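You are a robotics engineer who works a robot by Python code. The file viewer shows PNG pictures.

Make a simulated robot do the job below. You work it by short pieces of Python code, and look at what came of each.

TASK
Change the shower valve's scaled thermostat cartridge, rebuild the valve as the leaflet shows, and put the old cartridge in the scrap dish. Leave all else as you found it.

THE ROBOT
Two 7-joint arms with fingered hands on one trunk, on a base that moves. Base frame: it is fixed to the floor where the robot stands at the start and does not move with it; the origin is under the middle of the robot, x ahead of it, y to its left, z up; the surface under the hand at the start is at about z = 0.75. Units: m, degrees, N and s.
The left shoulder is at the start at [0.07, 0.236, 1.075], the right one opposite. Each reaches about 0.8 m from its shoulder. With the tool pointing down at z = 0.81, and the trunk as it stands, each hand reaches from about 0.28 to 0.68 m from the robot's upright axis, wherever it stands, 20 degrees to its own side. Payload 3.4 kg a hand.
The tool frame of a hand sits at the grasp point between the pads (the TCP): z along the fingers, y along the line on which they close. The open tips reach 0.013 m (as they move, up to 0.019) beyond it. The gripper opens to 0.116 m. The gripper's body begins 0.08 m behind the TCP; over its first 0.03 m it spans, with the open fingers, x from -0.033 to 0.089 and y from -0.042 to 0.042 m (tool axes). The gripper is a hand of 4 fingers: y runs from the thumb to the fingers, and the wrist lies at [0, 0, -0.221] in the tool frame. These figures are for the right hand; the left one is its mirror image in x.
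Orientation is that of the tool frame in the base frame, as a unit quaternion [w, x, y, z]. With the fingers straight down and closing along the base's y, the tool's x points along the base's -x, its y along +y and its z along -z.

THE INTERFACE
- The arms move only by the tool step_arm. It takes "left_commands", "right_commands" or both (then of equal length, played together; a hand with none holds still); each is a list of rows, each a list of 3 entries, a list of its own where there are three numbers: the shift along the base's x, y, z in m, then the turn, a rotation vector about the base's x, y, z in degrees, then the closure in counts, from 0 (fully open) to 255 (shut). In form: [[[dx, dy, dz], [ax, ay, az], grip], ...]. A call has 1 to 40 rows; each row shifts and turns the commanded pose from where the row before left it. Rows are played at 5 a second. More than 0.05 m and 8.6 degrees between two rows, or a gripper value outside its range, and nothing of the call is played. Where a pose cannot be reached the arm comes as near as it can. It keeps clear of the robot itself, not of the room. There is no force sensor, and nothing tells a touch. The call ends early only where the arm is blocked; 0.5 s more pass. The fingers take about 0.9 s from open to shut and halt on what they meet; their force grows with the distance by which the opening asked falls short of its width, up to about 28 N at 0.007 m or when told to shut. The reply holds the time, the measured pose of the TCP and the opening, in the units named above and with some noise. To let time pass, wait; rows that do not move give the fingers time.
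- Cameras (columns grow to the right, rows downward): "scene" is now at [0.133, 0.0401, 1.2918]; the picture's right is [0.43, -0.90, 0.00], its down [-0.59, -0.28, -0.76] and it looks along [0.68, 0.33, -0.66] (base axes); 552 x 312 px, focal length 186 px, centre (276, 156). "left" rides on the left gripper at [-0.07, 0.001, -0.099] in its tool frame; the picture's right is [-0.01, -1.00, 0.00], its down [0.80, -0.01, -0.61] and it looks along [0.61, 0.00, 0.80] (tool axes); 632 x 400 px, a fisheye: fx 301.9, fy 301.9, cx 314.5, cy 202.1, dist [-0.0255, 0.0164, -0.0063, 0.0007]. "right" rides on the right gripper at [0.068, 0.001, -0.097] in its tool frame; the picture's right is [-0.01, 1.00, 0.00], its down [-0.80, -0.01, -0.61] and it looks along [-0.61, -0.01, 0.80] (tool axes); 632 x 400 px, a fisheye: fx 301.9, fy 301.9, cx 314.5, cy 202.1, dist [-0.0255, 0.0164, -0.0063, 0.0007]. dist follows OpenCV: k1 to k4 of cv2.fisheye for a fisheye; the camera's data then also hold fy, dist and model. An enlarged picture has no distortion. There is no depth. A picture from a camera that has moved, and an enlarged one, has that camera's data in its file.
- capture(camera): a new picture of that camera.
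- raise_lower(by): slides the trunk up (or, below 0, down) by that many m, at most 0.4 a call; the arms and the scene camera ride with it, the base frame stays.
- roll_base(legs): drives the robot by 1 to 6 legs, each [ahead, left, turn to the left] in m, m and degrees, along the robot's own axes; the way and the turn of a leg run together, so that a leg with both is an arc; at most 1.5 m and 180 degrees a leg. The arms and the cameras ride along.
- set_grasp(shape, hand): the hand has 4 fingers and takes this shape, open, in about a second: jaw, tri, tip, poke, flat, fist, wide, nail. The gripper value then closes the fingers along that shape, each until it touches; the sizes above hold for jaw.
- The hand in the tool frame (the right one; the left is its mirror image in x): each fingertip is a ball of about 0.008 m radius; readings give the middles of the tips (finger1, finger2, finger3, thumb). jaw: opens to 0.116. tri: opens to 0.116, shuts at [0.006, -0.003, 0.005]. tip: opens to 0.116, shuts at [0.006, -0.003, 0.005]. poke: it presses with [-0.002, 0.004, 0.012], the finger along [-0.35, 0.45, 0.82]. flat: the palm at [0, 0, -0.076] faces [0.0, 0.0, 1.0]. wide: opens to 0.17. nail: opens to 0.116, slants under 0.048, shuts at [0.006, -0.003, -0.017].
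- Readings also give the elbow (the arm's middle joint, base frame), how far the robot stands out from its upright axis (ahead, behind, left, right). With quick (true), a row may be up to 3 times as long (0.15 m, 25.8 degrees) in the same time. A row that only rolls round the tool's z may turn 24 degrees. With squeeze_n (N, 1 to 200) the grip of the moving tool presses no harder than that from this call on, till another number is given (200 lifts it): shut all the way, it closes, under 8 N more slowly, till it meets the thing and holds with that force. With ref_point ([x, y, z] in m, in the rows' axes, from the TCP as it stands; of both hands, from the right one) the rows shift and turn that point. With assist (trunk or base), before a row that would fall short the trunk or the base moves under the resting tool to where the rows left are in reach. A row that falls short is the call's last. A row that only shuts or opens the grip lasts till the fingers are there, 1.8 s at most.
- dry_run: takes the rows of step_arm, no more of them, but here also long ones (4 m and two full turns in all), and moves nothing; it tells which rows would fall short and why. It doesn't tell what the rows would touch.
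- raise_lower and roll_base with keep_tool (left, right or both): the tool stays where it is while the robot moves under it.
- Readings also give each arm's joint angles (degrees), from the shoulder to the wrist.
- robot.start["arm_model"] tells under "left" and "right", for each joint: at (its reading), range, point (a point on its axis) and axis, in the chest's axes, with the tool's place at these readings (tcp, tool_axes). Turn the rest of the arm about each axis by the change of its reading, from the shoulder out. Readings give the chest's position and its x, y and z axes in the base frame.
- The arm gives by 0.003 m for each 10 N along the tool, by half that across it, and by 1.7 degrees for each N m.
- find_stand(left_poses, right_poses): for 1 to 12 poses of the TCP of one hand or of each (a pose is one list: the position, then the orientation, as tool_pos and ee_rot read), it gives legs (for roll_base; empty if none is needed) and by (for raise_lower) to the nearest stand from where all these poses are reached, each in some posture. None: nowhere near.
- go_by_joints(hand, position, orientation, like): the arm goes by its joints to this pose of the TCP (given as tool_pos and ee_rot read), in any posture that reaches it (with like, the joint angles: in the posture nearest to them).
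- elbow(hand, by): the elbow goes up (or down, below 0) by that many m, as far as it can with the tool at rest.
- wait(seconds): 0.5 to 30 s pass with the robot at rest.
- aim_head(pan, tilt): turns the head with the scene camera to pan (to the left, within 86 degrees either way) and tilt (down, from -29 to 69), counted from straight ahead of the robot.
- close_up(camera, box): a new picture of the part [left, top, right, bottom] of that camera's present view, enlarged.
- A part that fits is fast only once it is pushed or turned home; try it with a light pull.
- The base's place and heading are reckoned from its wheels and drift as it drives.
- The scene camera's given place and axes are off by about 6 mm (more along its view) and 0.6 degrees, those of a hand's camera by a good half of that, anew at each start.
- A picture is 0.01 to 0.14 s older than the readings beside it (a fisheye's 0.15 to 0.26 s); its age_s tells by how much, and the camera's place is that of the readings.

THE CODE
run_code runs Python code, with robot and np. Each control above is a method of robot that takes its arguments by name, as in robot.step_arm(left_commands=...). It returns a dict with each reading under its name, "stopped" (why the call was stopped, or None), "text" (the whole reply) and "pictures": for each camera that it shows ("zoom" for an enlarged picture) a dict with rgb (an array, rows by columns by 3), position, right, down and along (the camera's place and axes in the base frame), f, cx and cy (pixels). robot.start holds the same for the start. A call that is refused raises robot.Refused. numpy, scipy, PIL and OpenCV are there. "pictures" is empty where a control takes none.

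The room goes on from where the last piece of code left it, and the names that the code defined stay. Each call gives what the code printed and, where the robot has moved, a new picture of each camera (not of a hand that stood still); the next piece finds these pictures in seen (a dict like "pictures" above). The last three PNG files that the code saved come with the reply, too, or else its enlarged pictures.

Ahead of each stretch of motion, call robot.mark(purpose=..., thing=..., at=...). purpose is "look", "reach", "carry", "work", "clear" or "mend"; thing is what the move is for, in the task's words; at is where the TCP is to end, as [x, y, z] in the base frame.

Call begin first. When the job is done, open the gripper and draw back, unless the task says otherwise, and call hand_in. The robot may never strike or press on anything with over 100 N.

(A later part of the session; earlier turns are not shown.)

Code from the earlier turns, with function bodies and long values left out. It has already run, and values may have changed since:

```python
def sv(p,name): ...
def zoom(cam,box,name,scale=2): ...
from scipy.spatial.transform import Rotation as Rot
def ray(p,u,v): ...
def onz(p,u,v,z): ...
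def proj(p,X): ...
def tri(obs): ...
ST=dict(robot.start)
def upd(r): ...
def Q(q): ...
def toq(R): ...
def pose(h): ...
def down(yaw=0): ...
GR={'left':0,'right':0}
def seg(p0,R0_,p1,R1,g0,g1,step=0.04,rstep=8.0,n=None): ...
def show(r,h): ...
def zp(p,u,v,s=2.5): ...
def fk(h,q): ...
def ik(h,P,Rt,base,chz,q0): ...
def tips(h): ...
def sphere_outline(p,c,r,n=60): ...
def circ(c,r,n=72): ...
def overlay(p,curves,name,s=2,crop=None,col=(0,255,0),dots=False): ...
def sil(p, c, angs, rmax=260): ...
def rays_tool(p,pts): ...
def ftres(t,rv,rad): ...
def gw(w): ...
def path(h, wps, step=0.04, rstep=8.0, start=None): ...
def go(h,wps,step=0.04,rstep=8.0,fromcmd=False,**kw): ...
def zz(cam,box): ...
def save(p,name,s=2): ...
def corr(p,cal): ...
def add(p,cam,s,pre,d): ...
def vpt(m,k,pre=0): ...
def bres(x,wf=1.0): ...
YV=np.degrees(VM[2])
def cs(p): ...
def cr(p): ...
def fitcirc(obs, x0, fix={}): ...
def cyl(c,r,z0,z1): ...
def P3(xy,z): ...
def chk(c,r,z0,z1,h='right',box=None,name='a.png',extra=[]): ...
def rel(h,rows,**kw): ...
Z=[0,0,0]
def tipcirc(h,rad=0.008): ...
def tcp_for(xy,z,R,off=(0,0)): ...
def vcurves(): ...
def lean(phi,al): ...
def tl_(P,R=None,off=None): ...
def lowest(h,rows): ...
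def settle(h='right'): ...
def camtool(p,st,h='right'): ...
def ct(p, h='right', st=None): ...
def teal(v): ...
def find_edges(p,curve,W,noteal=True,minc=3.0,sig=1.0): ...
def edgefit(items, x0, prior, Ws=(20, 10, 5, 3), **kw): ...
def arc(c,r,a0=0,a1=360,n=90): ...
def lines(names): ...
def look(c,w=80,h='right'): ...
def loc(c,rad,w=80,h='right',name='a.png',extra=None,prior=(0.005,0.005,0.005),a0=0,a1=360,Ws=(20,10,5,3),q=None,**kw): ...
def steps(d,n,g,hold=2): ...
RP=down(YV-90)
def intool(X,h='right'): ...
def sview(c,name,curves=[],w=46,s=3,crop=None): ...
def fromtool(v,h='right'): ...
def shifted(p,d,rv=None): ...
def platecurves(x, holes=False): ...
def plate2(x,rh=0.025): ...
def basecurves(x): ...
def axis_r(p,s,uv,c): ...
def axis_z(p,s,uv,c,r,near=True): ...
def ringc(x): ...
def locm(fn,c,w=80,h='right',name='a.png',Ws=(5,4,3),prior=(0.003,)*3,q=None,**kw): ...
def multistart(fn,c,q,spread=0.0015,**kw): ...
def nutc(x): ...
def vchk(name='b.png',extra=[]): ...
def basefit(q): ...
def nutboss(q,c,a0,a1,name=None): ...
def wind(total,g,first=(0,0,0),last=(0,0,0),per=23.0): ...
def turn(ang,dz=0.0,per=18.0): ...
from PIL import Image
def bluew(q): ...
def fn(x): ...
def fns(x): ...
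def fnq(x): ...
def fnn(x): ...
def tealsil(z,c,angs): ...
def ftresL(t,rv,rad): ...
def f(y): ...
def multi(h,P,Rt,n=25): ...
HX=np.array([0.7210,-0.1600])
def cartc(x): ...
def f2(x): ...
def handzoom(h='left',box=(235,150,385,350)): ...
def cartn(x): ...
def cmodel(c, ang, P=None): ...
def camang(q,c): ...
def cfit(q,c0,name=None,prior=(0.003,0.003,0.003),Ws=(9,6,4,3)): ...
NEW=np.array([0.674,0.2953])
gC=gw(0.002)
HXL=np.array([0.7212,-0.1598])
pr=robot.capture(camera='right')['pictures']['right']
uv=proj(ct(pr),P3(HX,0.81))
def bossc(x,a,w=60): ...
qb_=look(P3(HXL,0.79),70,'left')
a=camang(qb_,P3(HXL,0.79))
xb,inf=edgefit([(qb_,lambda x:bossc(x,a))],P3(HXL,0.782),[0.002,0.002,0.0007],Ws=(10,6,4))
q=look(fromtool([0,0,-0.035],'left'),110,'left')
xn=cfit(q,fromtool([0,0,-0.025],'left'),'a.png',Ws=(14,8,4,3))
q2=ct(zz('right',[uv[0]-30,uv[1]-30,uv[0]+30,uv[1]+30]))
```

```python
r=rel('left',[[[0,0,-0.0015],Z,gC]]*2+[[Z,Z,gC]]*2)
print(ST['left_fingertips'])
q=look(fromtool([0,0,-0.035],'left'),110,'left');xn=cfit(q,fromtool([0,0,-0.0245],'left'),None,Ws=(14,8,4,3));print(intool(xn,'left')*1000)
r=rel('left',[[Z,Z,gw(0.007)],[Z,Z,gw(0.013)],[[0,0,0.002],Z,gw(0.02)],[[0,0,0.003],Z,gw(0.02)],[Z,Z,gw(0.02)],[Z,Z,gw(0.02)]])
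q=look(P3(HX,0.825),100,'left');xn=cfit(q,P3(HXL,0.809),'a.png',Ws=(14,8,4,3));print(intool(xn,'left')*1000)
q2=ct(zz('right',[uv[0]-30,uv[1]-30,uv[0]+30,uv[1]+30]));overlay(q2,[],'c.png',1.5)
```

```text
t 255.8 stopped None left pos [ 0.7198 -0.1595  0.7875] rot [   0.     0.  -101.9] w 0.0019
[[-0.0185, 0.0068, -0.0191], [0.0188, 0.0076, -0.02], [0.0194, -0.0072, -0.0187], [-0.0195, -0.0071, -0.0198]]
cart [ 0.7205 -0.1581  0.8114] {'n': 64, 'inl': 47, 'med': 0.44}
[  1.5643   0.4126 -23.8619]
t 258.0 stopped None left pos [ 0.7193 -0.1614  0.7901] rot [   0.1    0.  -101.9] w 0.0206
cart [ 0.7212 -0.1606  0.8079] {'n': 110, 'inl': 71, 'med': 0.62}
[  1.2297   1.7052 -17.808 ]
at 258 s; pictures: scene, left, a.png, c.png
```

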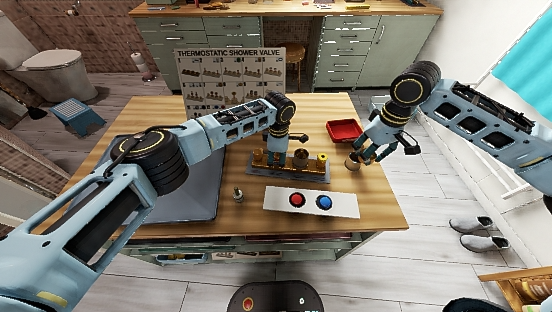

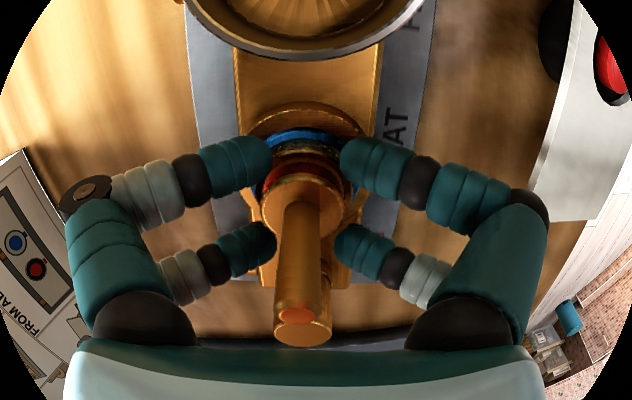

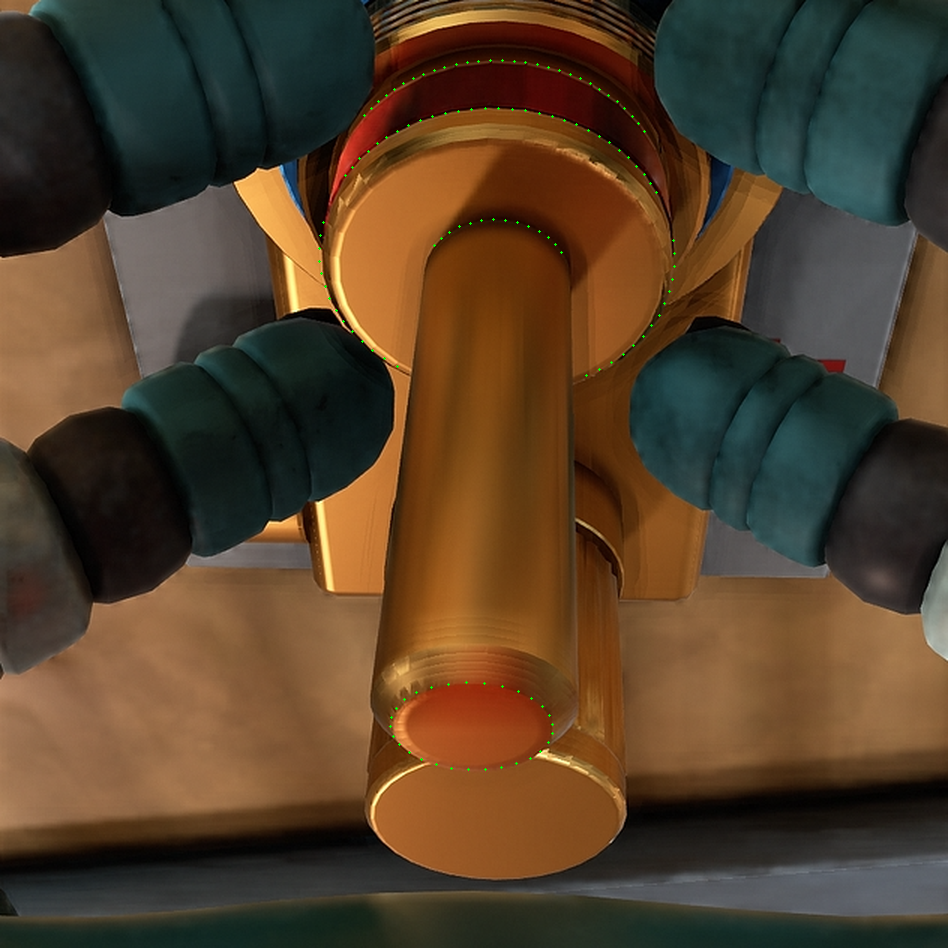

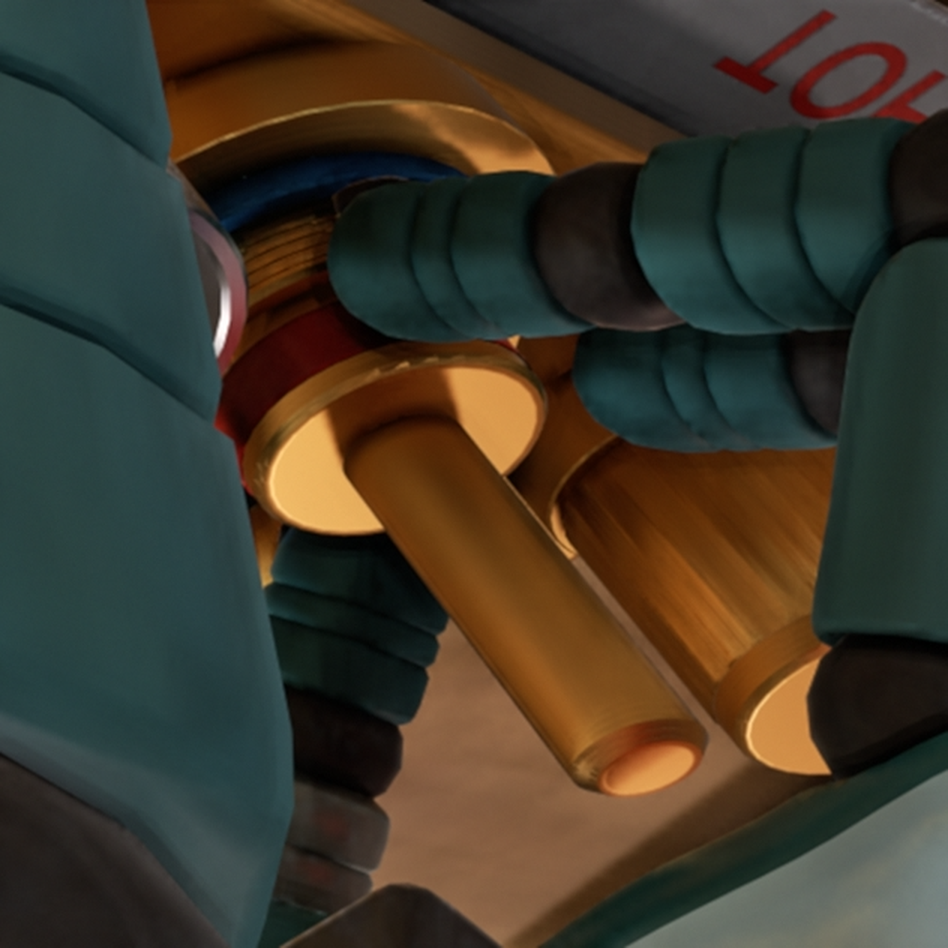

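```python
robot.mark(purpose='work',thing='new cartridge (push home)',at=[0.725,-0.1414,0.833])
PP=np.array([0.7212,-0.1602])+RP.apply([0.019,0,0])[:2]
g2=gw(0.02)
r=go('left',[([0.7205,-0.1605,0.815],RP,g2,1),([0.7205,-0.1605,0.847],RP,g2,1),(P3(PP,0.851),RP,gC,2),(P3(PP,0.843),RP,gC,1),(P3(PP,0.843),RP,gC,2)])
q=look(P3(HX,0.84),60,'left');xs_=cfit(q,P3(HXL,0.8078),'a.png',Ws=(10,6,4,3))
print(intool(xs_+[0,0,0.04],'left')*1000,ST['left_fingertips'])
q2a=ct(zz('right',[uv[0]-30,uv[1]-20,uv[0]+40,uv[1]+50]));overlay(q2a,[],'c.png',1.5)
```

```text
t 259.9 stopped None left pos [ 0.725  -0.1392  0.8432] rot [   0.     0.1 -102.5] w 0.0
   err mm [-0.2  2.4  0.2] rows 7 chest [0.1871, -0.1152, 1.1234]
cart [ 0.7215 -0.1589  0.8039] {'n': 69, 'inl': 46, 'med': 0.76}
[-20.0187   0.805   -0.7524] [[-0.0191, 0.0063, -0.018], [0.0192, 0.0048, -0.0172], [0.0196, -0.0054, -0.0177], [-0.0192, -0.0049, -0.0188]]
at 260 s; pictures: scene, left, a.png, c.png
```

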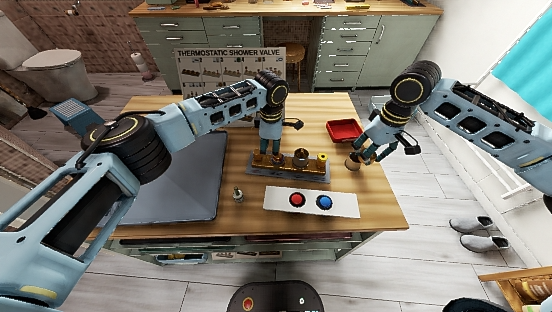

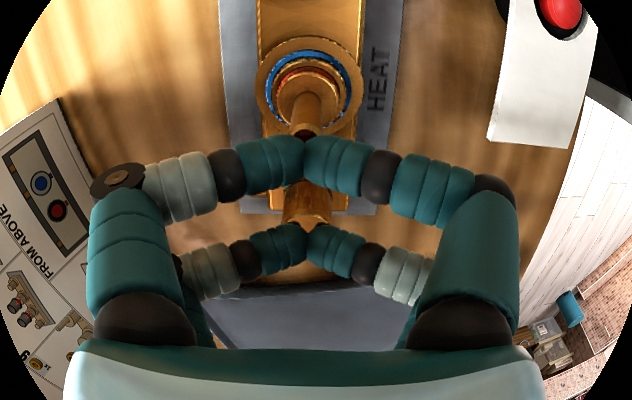

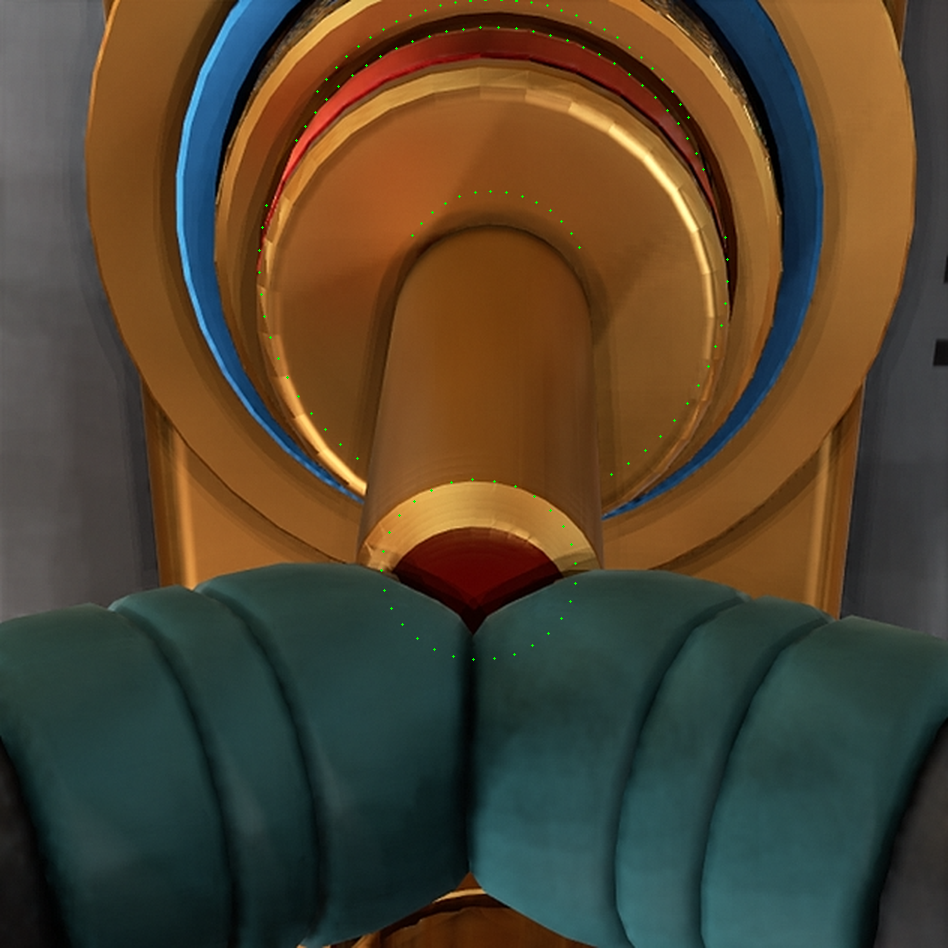

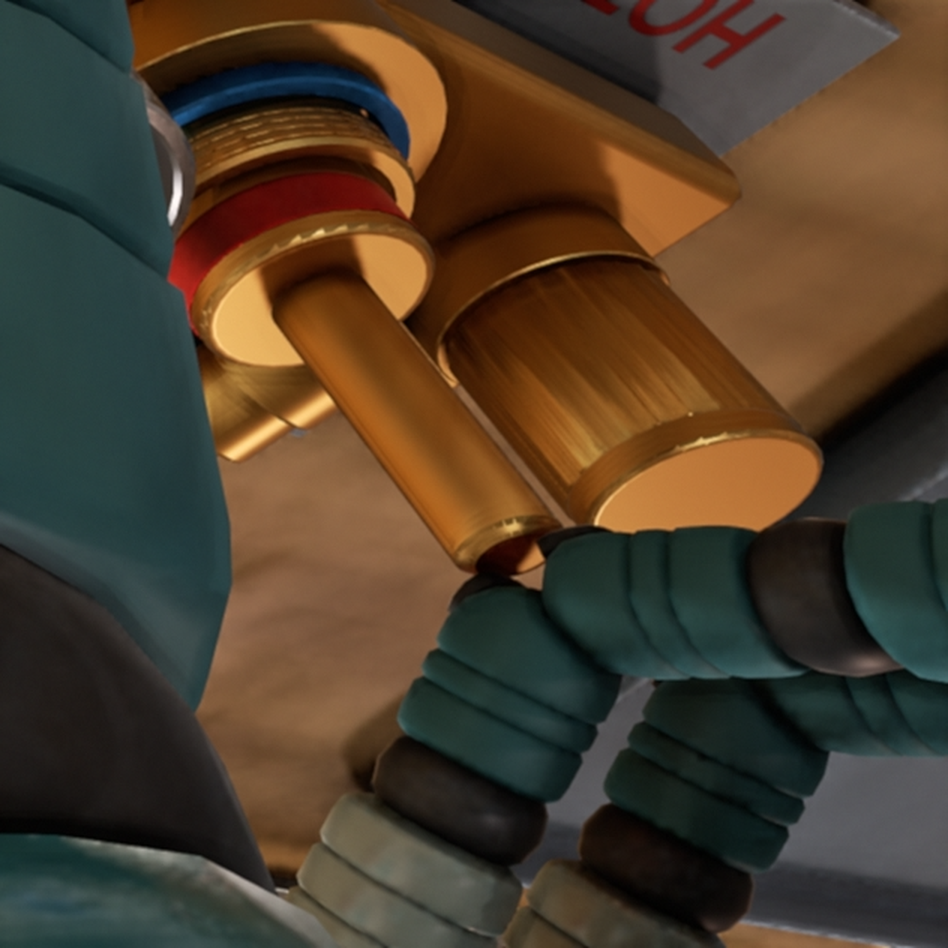

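```python
r=rel('left',[[[0,-0.0015,-0.003],Z,gC],[[0,0,-0.0025],Z,gC],[[0,0,-0.0025],Z,gC],[[0,0,-0.002],Z,gC],[Z,Z,gC],[Z,Z,gC]])
print(ST['left_fingertips'])
q2b=ct(zz('right',[uv[0]-30,uv[1]-20,uv[0]+40,uv[1]+50]));Image.fromarray(np.hstack([q2a['rgb'],q2b['rgb']])).resize((1896,948),Image.LANCZOS).save('c.png')
```

```text
t 261.2 stopped None left pos [ 0.7252 -0.1419  0.8388] rot [  -0.1   -0.4 -102.3] w 0.0
[[-0.0186, 0.0056, -0.0198], [0.0192, 0.0048, -0.0172], [0.0196, -0.0054, -0.0177], [-0.0185, -0.0036, -0.0187]]
at 261 s; pictures: scene, left, c.png
```

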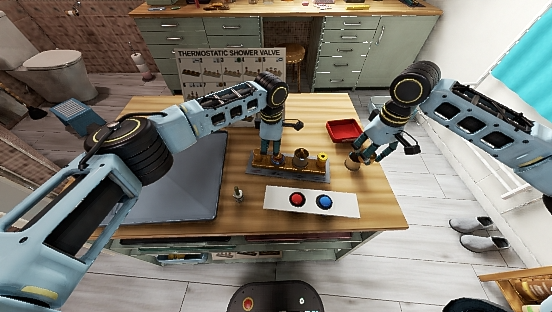

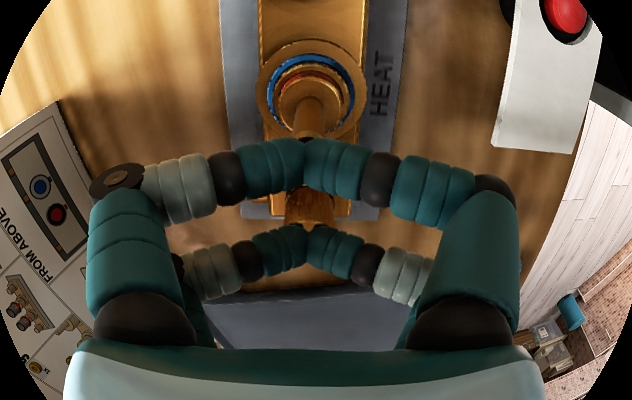

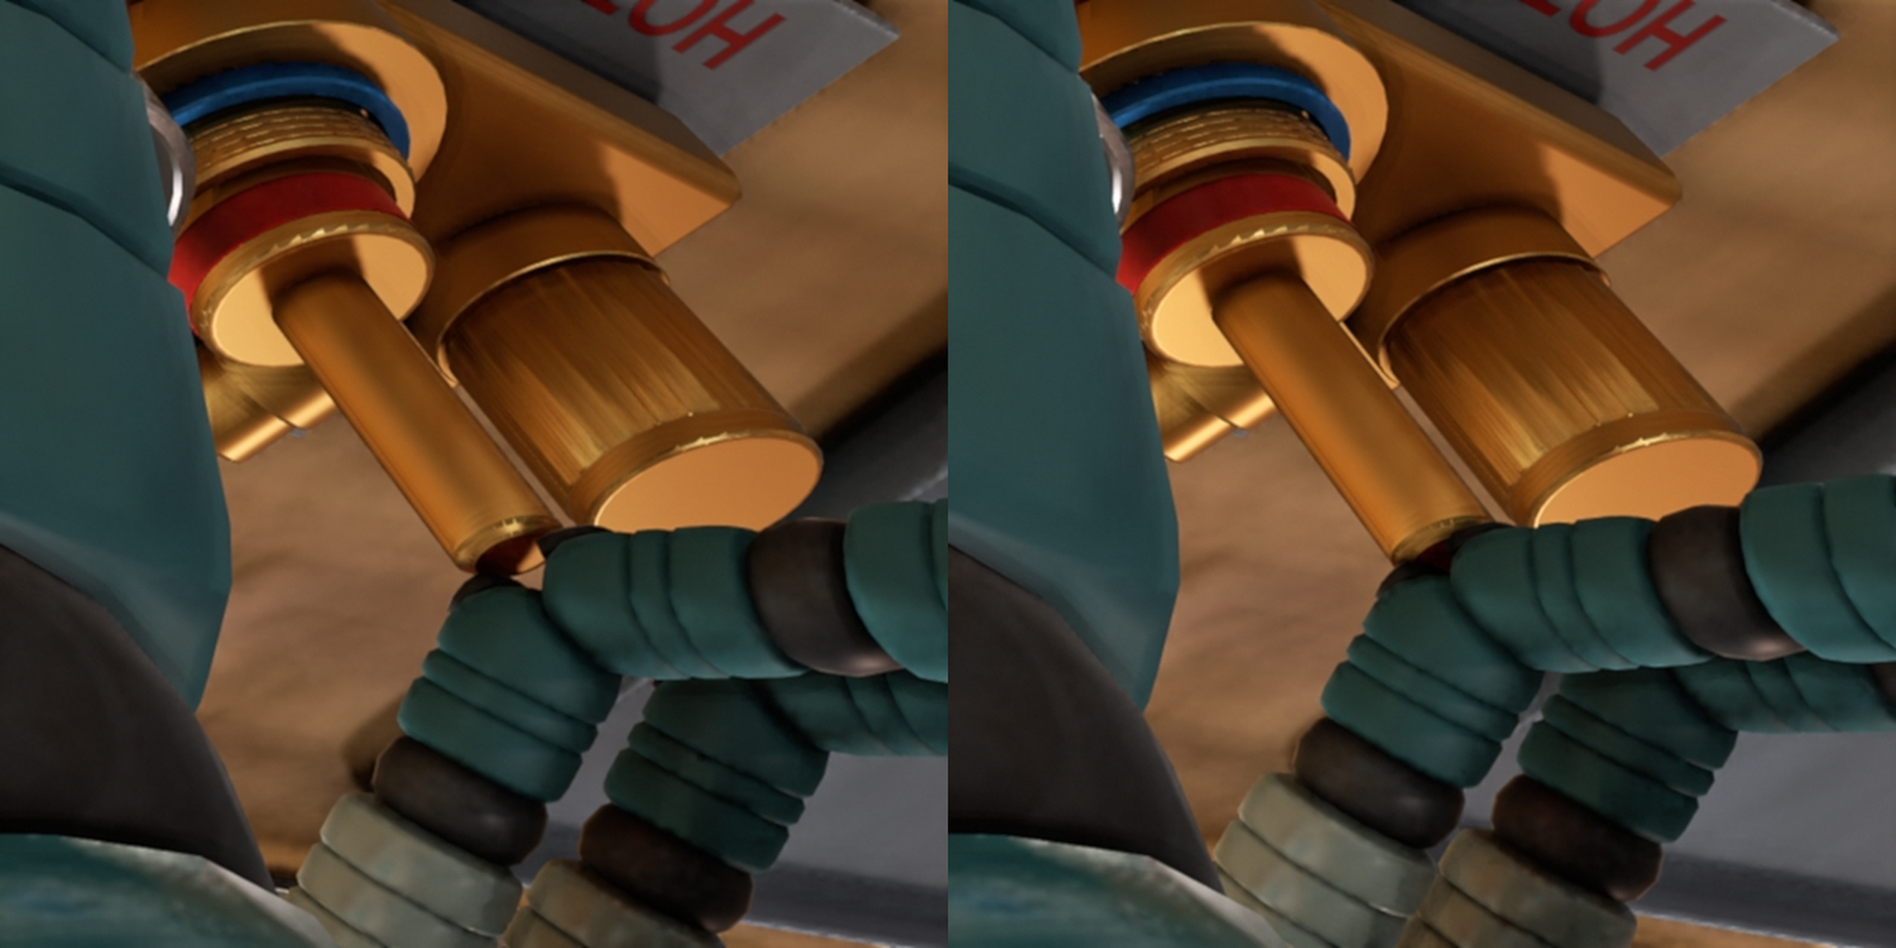

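```python
qn_=look(fromtool([0,0,-0.004]),70);
def nutin(x): return [arc(x,0.0212,0,360,80),arc(x,0.0079,0,360,40)]
xn,inf=edgefit([(qn_,nutin)],fromtool([0,0,-0.005]),[0.002]*3,Ws=(10,6,4,3));print('nut in tool',intool(xn)*1000,inf);overlay(qn_,nutin(xn),'b.png',1.5,dots=True)
NUT_T=intool(xn)
LV=np.array([0.55,0.04,0.95]);RLV=down(124)
rowsL,gL,eL=path('left',[([0.725,-0.1415,0.853],RP,gC,1),([0.722,-0.135,0.885],down(-108),gC,1),([0.64,-0.045,0.93],down(-170),100,8),(LV,RLV,0,8),(LV,RLV,0,3)])
pR,RR=pose('right')
rowsR,gR,eR=path('right',[(pR,RR,255,3),([0.7205,-0.165,0.895],down(110),255,14),(P3(HX,0.88),down(110),255,2),(P3(HX,0.88),down(110),255,2)])
print(len(rowsL),len(rowsR));print(robot.dry_run(left_commands=rowsL,right_commands=rowsR)['text'][:600])
```

```text
nut in tool [-0.3991 -0.7307 -6.2639] {'n': 74, 'inl': 38, 'med': 0.91}
21 21
every row is in reach
left fingertips at the last pose, as now bent (base frame): [[0.536, 0.052, 0.964], [0.558, 0.021, 0.962], [0.567, 0.028, 0.962], [0.544, 0.058, 0.963]]
right fingertips at the last pose, as now bent (base frame): [[0.714, -0.183, 0.878], [0.697, -0.149, 0.876], [0.736, -0.134, 0.876], [0.745, -0.173, 0.878]]
at 261 s; pictures: scene, b.png
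```

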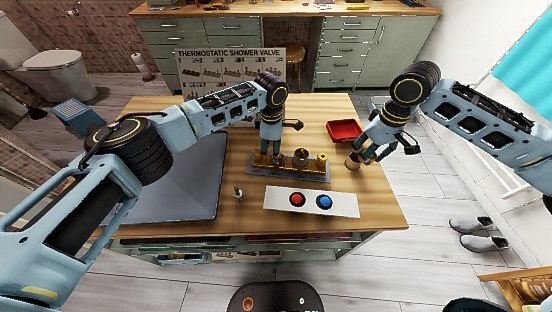

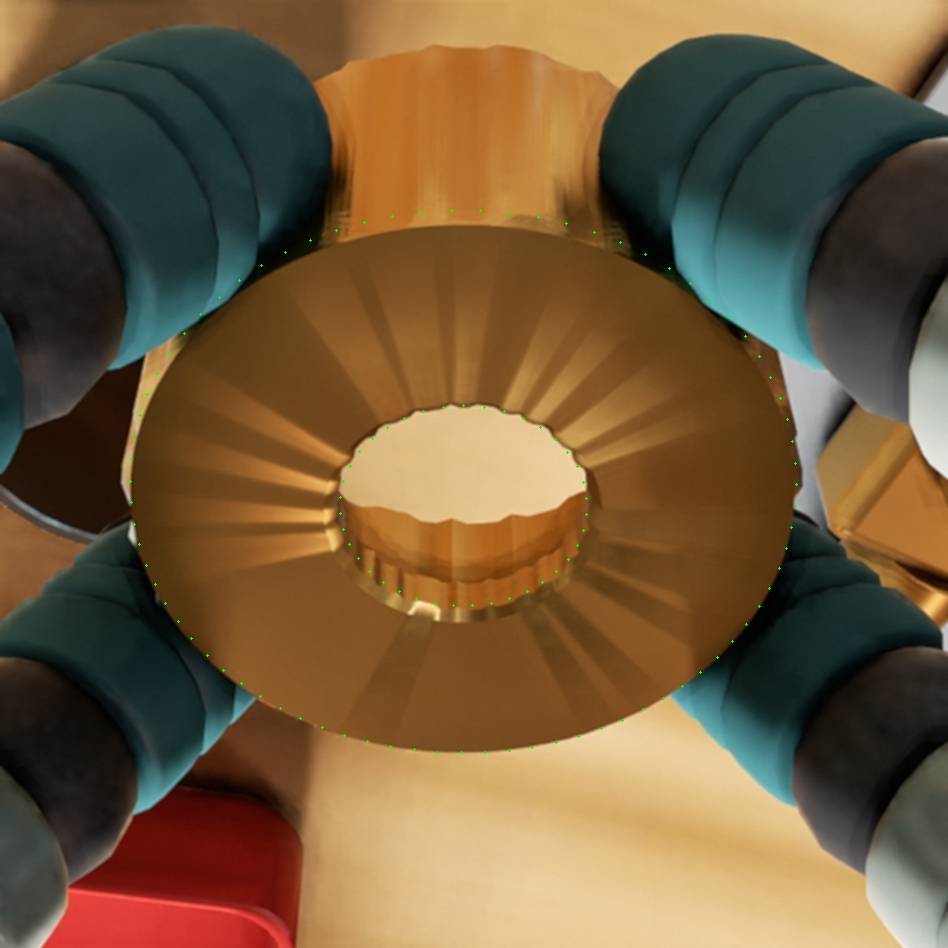

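```python
robot.mark(purpose='carry',thing='HEAT nut',at=[*HX,0.812])
r=upd(robot.step_arm(left_commands=rowsL,right_commands=rowsR,squeeze_n=16));GR['left']=0;GR['right']=255;show(r,'left');show(r,'right')
print(ST['right_joint angles'],ST["right joints allow a turn about the tool's z of"],ST['left_joint angles'])
def tcirc(c,r,tx,ty,a0=0,a1=360,n=80):
    return np.array(c)+Rot.from_rotvec([tx,ty,0]).apply(arc([0,0,0],r,a0,a1,n))
def nutfit(q,c0,name=None,Ws=(12,6,4,3)):
    a=camang(q,c0)
    def fn(x):
        R=Rot.from_rotvec([x[3],x[4],0]);return [tcirc(x[:3],0.0212,x[3],x[4]),tcirc(x[:3]+R.apply([0,0,-0.025]),0.0217,x[3],x[4],a-18,a+18,12)]
    x,inf=edgefit([(q,fn)],[*c0,0,0],[0.002]*3+[0.03,0.03],Ws=Ws)
    if name: overlay(q,fn(x),name,1.5,dots=True)
    print('nut',x[:3],'tilt',np.degrees(x[3:]),inf);return x
q=look(fromtool([0,0,0.012]),85);xn=nutfit(q,fromtool(NUT_T),'a.png');print(intool(xn[:3])*1000)
qb_=look(P3(HX,0.80),60);xc=cfit(qb_,P3(HX,0.808),'b.png');print(intool(xc)*1000)
pl=robot.capture(camera='left')['pictures']['left'];ul=proj(ct(pl,'left'),P3(HX,0.83));print(ul)
qs_=ct(zz('left',[ul[0]-45,ul[1]-45,ul[0]+45,ul[1]+45]),'left');Image.fromarray(qs_['rgb'][::-1,::-1]).resize((948,948),Image.LANCZOS).save('c.png')
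```

```text
t 266.2 stopped None left pos [0.5509 0.0399 0.9439] rot [ -0.4  -0.6 124.2] w 0.1151
t 266.2 stopped None right pos [ 0.7228 -0.1609  0.8822] rot [ -0.5  -0.  110. ] w 0.0247
[77.3, 10.8, -75.2, 68.3, 73.2, -96.5, -147.3] [330.0, -20.0] [83.0, 55.2, -75.3, 130.0, 92.0, -99.4, -69.5]
nut [ 0.7226 -0.1587  0.8868] tilt [-0.9034 -0.6847] {'n': 59, 'inl': 44, 'med': 0.43}
[-2.1117 -0.6345 -4.6155]
cart [ 0.7213 -0.1605  0.8095] {'n': 82, 'inl': 66, 'med': 0.44}
[-1.3202  1.6114 72.7251]
[330.6498 301.4971]
at 266 s; pictures: scene, right, left, a.png, b.png, c.png
```

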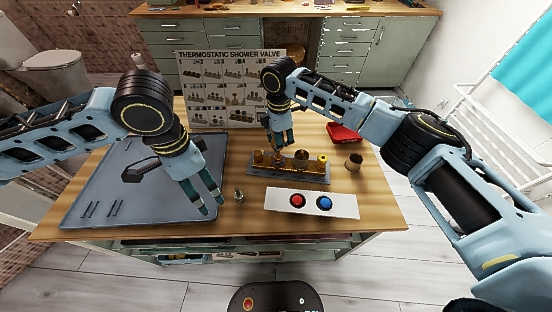

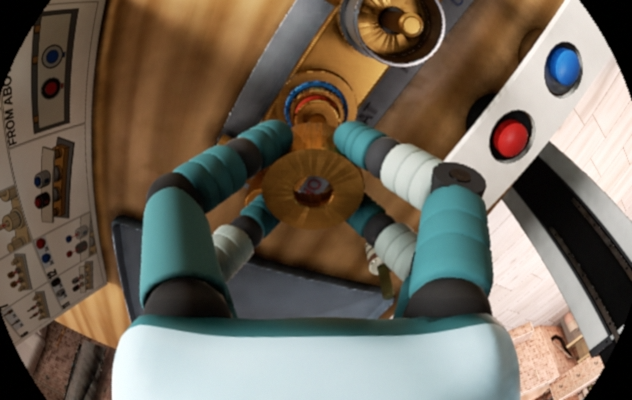

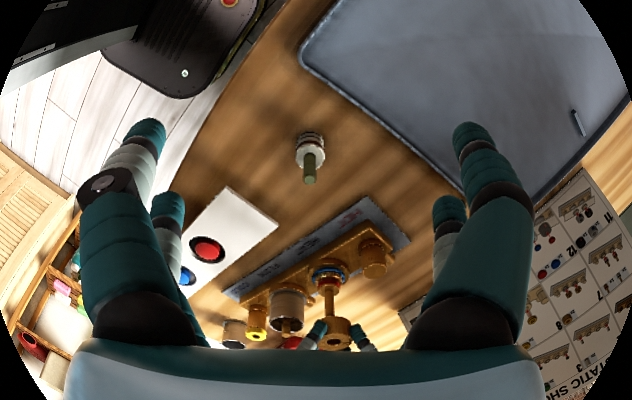

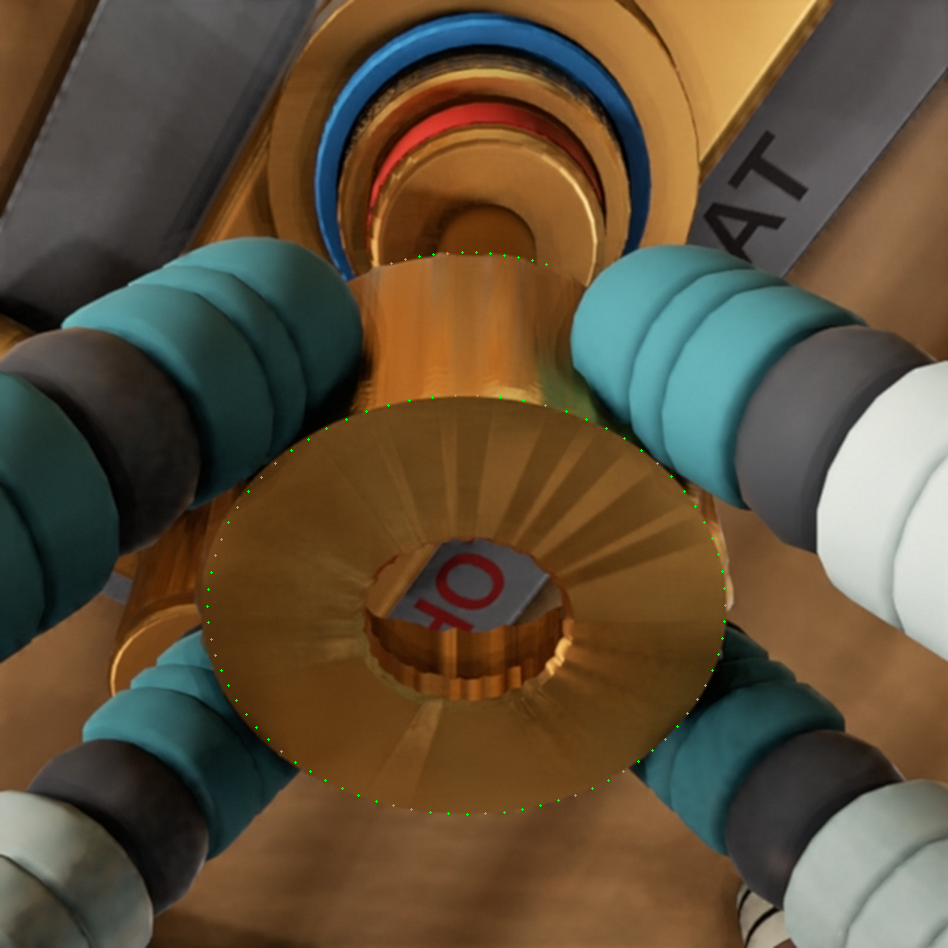

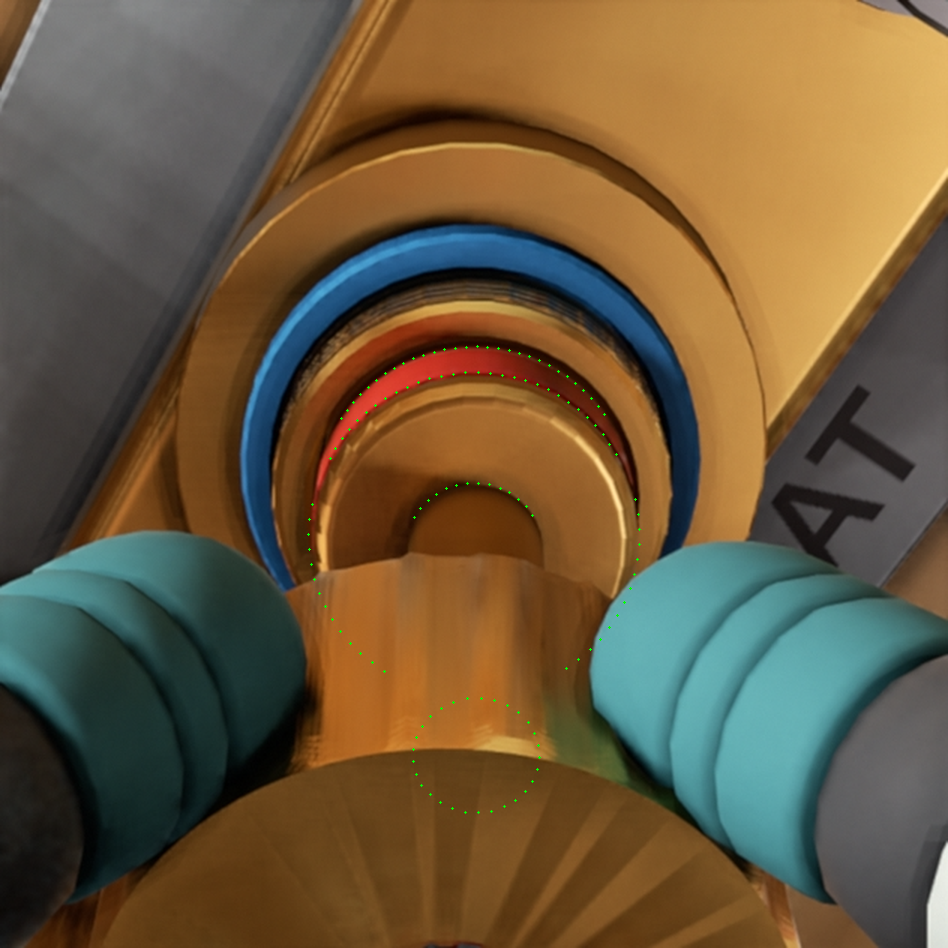

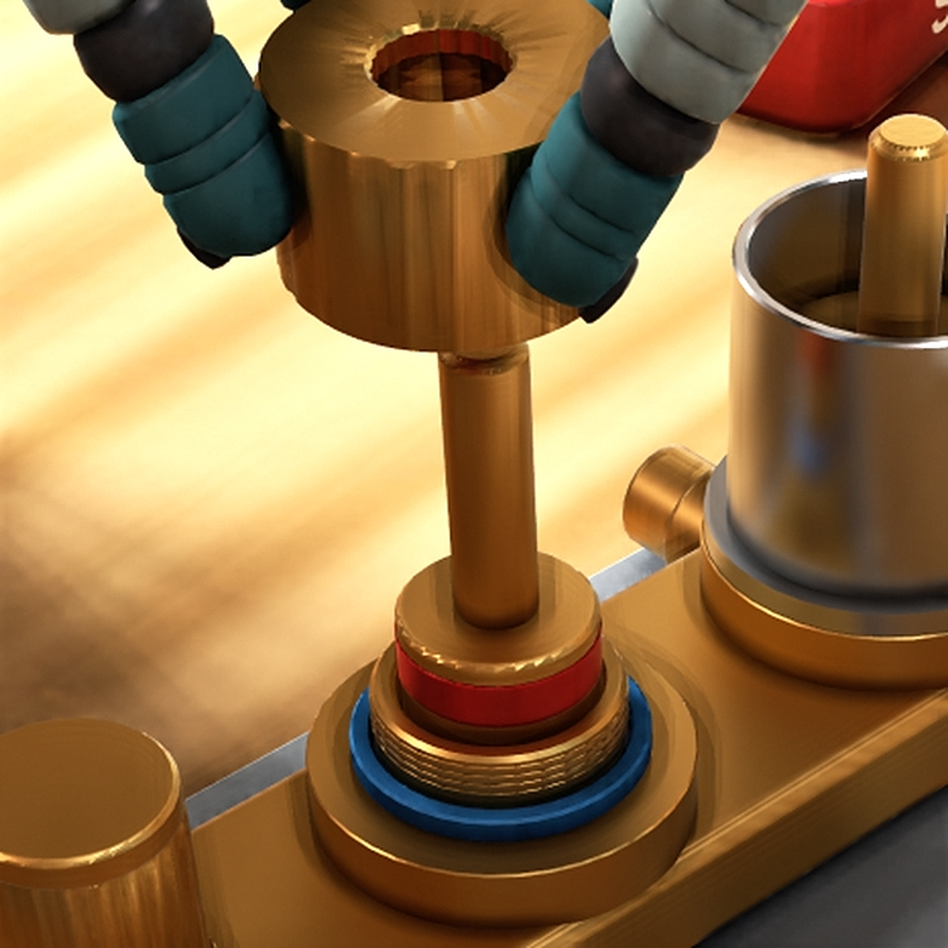

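```python
def lview(c,w=45,name=None,curves=[],s=1.5):
    pl=robot.capture(camera='left')['pictures']['left'];ul=proj(ct(pl,'left'),np.array(c))
    q=ct(zz('left',[ul[0]-w,ul[1]-w,ul[0]+w,ul[1]+w]),'left')
    if name: lsave(q,curves,name,s)
    return q
def lsave(q,curves,name,s=1.5):
    overlay(q,curves,name,s,dots=True);Image.open(name).rotate(180).save(name)
qs_=lview(P3(HX,0.835),48);aL=camang(qs_,P3(HX,0.8))
def valvec(x,a): return [arc([x[0],x[1],x[2]],0.0288,a-80,a+80,50),arc([x[0],x[1],x[2]+0.0145],0.0183,a-70,a+70,30)]+cmodel([x[0],x[1],x[2]+0.0256],a)[:3]
best=None
for dx in (-0.004,0,0.004):
  for dy in (-0.004,0,0.004):
    x,inf=edgefit([(qs_,lambda x:valvec(x,aL))],[HX[0]+dx,HX[1]+dy,0.782],[0.003,0.003,0.0003],Ws=(10,6,4,3))
    if best is None or inf['inl']>best[1]['inl']: best=(x,inf)
xv=best[0];print(best);LOFF=xv-P3(HX,0.782)
def nutside(x,a): return [arc(x,0.0212,a-60,a+60,40),arc(x,0.0082,0,360,30),arc(x-[0,0,0.0245],0.0218,a-70,a+20,30)]
best=None
for dx in (-0.003,0,0.003):
  for dy in (-0.003,0,0.003):
    x,inf=edgefit([(qs_,lambda x:nutside(x,aL))],xn[:3]+LOFF+[dx,dy,0],[0.003,0.003,0.001],Ws=(10,6,4,3))
    if best is None or inf['inl']>best[1]['inl']: best=(x,inf)
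xnl=best[0];print(best,'nut-axis',(xnl-xv)*1000)
xst,inf=edgefit([(qs_,lambda x:[np.linspace(P3(x[:2],0.815)+s*0.006*np.array([-np.sin(np.radians(aL)),np.cos(np.radians(aL)),0]),P3(x[:2]+x[2:4],0.843)+s*0.006*np.array([-np.sin(np.radians(aL)),np.cos(np.radians(aL)),0]),20) for s in(-1,1)])],[*xv[:2],0,0],[0.001]*4,Ws=(6,4,3));print('stem',(xst[:2]-xv[:2])*1000,xst[2:]*1000)
lsave(qs_,valvec(xv,aL)+nutside(xnl,aL)+[np.linspace(xv,xv+[0,0,0.11],30)],'c.png')
```

```text
(array([ 0.7173, -0.1574,  0.782 ]), {'n': 134, 'inl': 88, 'med': 0.76})
(array([ 0.733 , -0.1745,  0.8773]), {'n': 54, 'inl': 29, 'med': 0.82}) nut-axis [ 15.7436 -17.0992  95.2413]
stem [ 5.4804 -7.5186] [ 0.0453 -0.1214]
at 266 s; pictures: c.png
```

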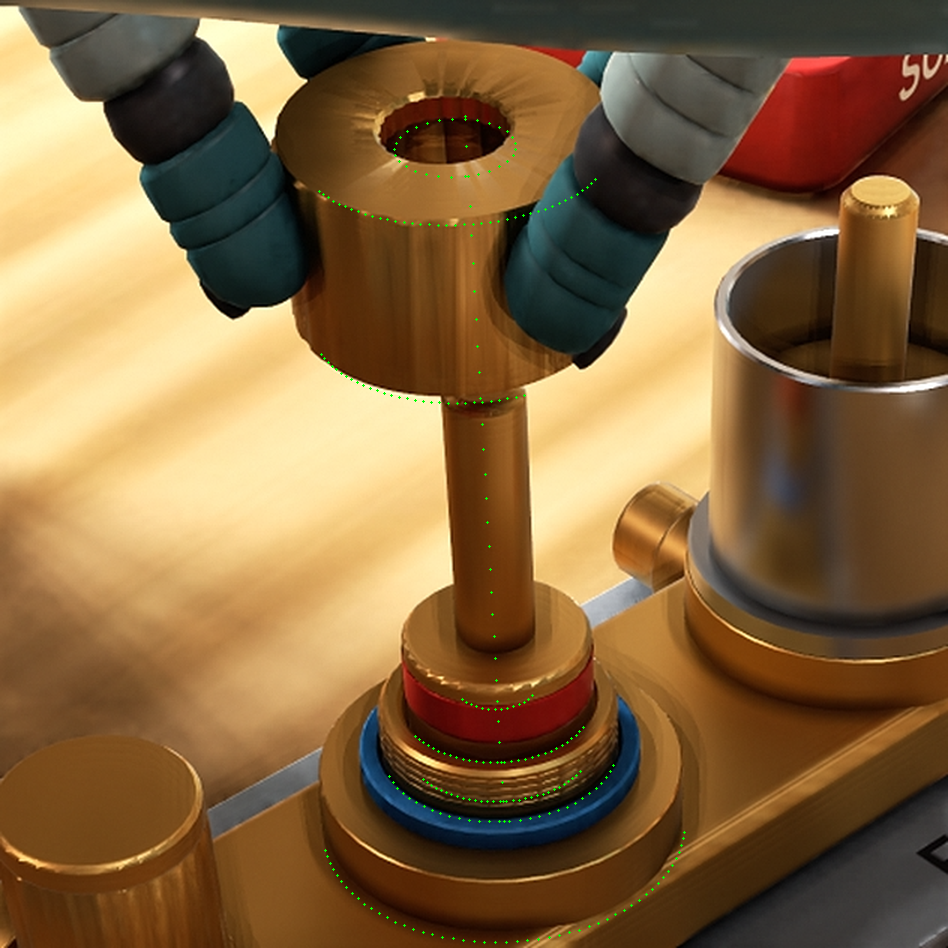

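```python
YV2=np.radians(YV-0.48);EX2=np.array([np.cos(YV2),np.sin(YV2)]);EY2=np.array([-np.sin(YV2),np.cos(YV2)])
FX=HX-0.08*EY2;HOTX=HX+0.072*EY2;print(FX,HOTX)
def rotq(q,rv):
    q=dict(q);R=Rot.from_rotvec(rv)
    for k in('right','down','along'): q[k]=R.apply(q[k])
    return q
o,d=ray(qs_,297,110);t=P3(HX,0.782)-o;t/=np.linalg.norm(t);rv0=np.cross(d,t);print(np.degrees(rv0))
def world(): return valvec(P3(HX,0.782),aL)+[arc(P3(FX,0.830),0.0245,0,360,80),arc(P3(HOTX,0.815),0.0143,0,360,50),arc(P3(FX,0.847),0.0047,0,360,20)]
oc=np.array(qs_['position'])
def fnw(x): return [oc+Rot.from_rotvec(x[:3]).inv().apply(c-oc+x[3:6]) for c in world()]
x,inf=edgefit([(qs_,fnw)],[*rv0,0,0,0],[0.01]*3+[0.002]*3,Ws=(12,8,5,3));print(np.degrees(x[:3]),x[3:]*1000,inf)
LFIX=x.copy()
def lfix(q):
    q=rotq(q,LFIX[:3]);q['position']=np.array(q['position'])-LFIX[3:6];return q
def lview(c,w=45,name=None,curves=[],s=1.5):
    pl=robot.capture(camera='left')['pictures']['left'];ul=proj(lfix(ct(pl,'left',STL)),np.array(c))
    q=lfix(ct(zz('left',[ul[0]-w,ul[1]-w,ul[0]+w,ul[1]+w]),'left',STL))
    if name: lsave(q,curves,name,s)
    return q
STL=dict(ST)
qs2=lfix(qs_)
xnl,inf=edgefit([(qs2,lambda x:nutside(x,aL))],xn[:3],[0.003,0.003,0.002],Ws=(14,8,5,3));print(xnl,inf,(xnl[:2]-HX)*1000)
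lsave(qs2,world()+nutside(xnl,aL)+[np.linspace(P3(HX,0.782),P3(HX,0.89),30)],'c.png')
```

```text
[ 0.7035 -0.2381] [ 0.7367 -0.0897]
[0.4226 0.2001 0.1407]
[1.9553 0.0906 1.6286] [ 9.7796  7.9632 -6.675 ] {'n': 183, 'inl': 125, 'med': 0.63}
[ 0.729  -0.1668  0.878 ] {'n': 68, 'inl': 46, 'med': 0.37} [ 7.9606 -6.7965]
at 266 s; pictures: c.png
```

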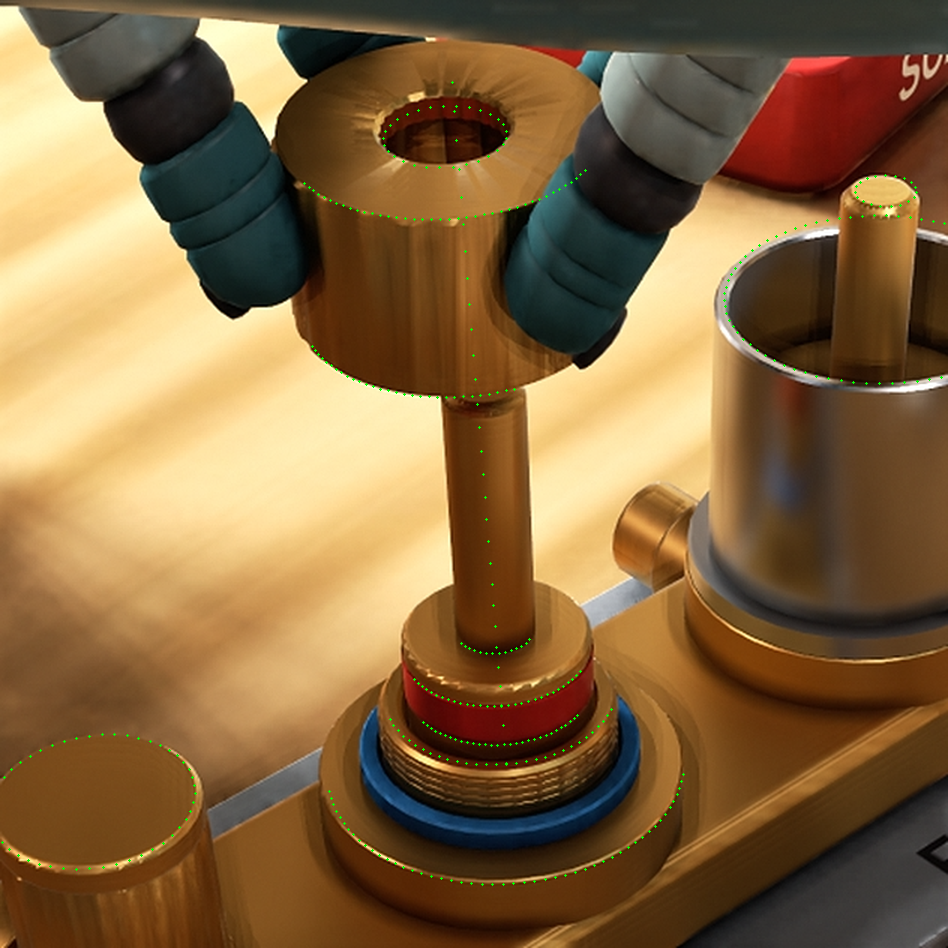

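```python
x,inf=edgefit([(qs_,fnw)],[*rv0,0,0,0],[0.004]*3+[0.0003]*3,Ws=(12,8,5,3));print(np.degrees(x[:3]),x[3:]*1000,inf);LFIX=x.copy()
r=rel('right',[[[-0.0016,-0.0016,-0.008],Z,255],[[0,0,-0.012],Z,255],[[0,0,-0.010],Z,255],[Z,Z,255],[Z,Z,255]])
q=look(fromtool([0,0,0.02]),85);xn=nutfit(q,fromtool([-0.0015,-0.0006,-0.005]),'a.png');print(intool(xn[:3])*1000)
a=camang(q,P3(HX,0.8));xb,inf=edgefit([(q,lambda x:bossc(x,a))],P3(HX,0.784),[0.002,0.002,0.001],Ws=(10,6,4));print(xb,inf,'nut-boss',(xn[:3]-xb)*1000)
qs_=lview(P3(HX,0.825),45,'c.png',world()+[np.linspace(P3(HX,0.782),P3(HX,0.87),30)])
```

```text
[1.5018 0.9776 0.4621] [ 0.0489  3.3206 -6.5219] {'n': 192, 'inl': 130, 'med': 0.63}
t 267.2 stopped None right pos [ 0.72   -0.1624  0.851 ] rot [ -0.4   0.1 110. ] w 0.0247
nut [ 0.7205 -0.1611  0.8573] tilt [-2.2778 -1.2724] {'n': 66, 'inl': 62, 'med': 0.26}
[-0.9899 -0.884  -6.2874]
[ 0.7201 -0.158   0.7762] {'n': 117, 'inl': 91, 'med': 0.51} nut-boss [ 0.3982 -3.1471 81.1227]
at 267 s; pictures: scene, right, a.png, c.png
```

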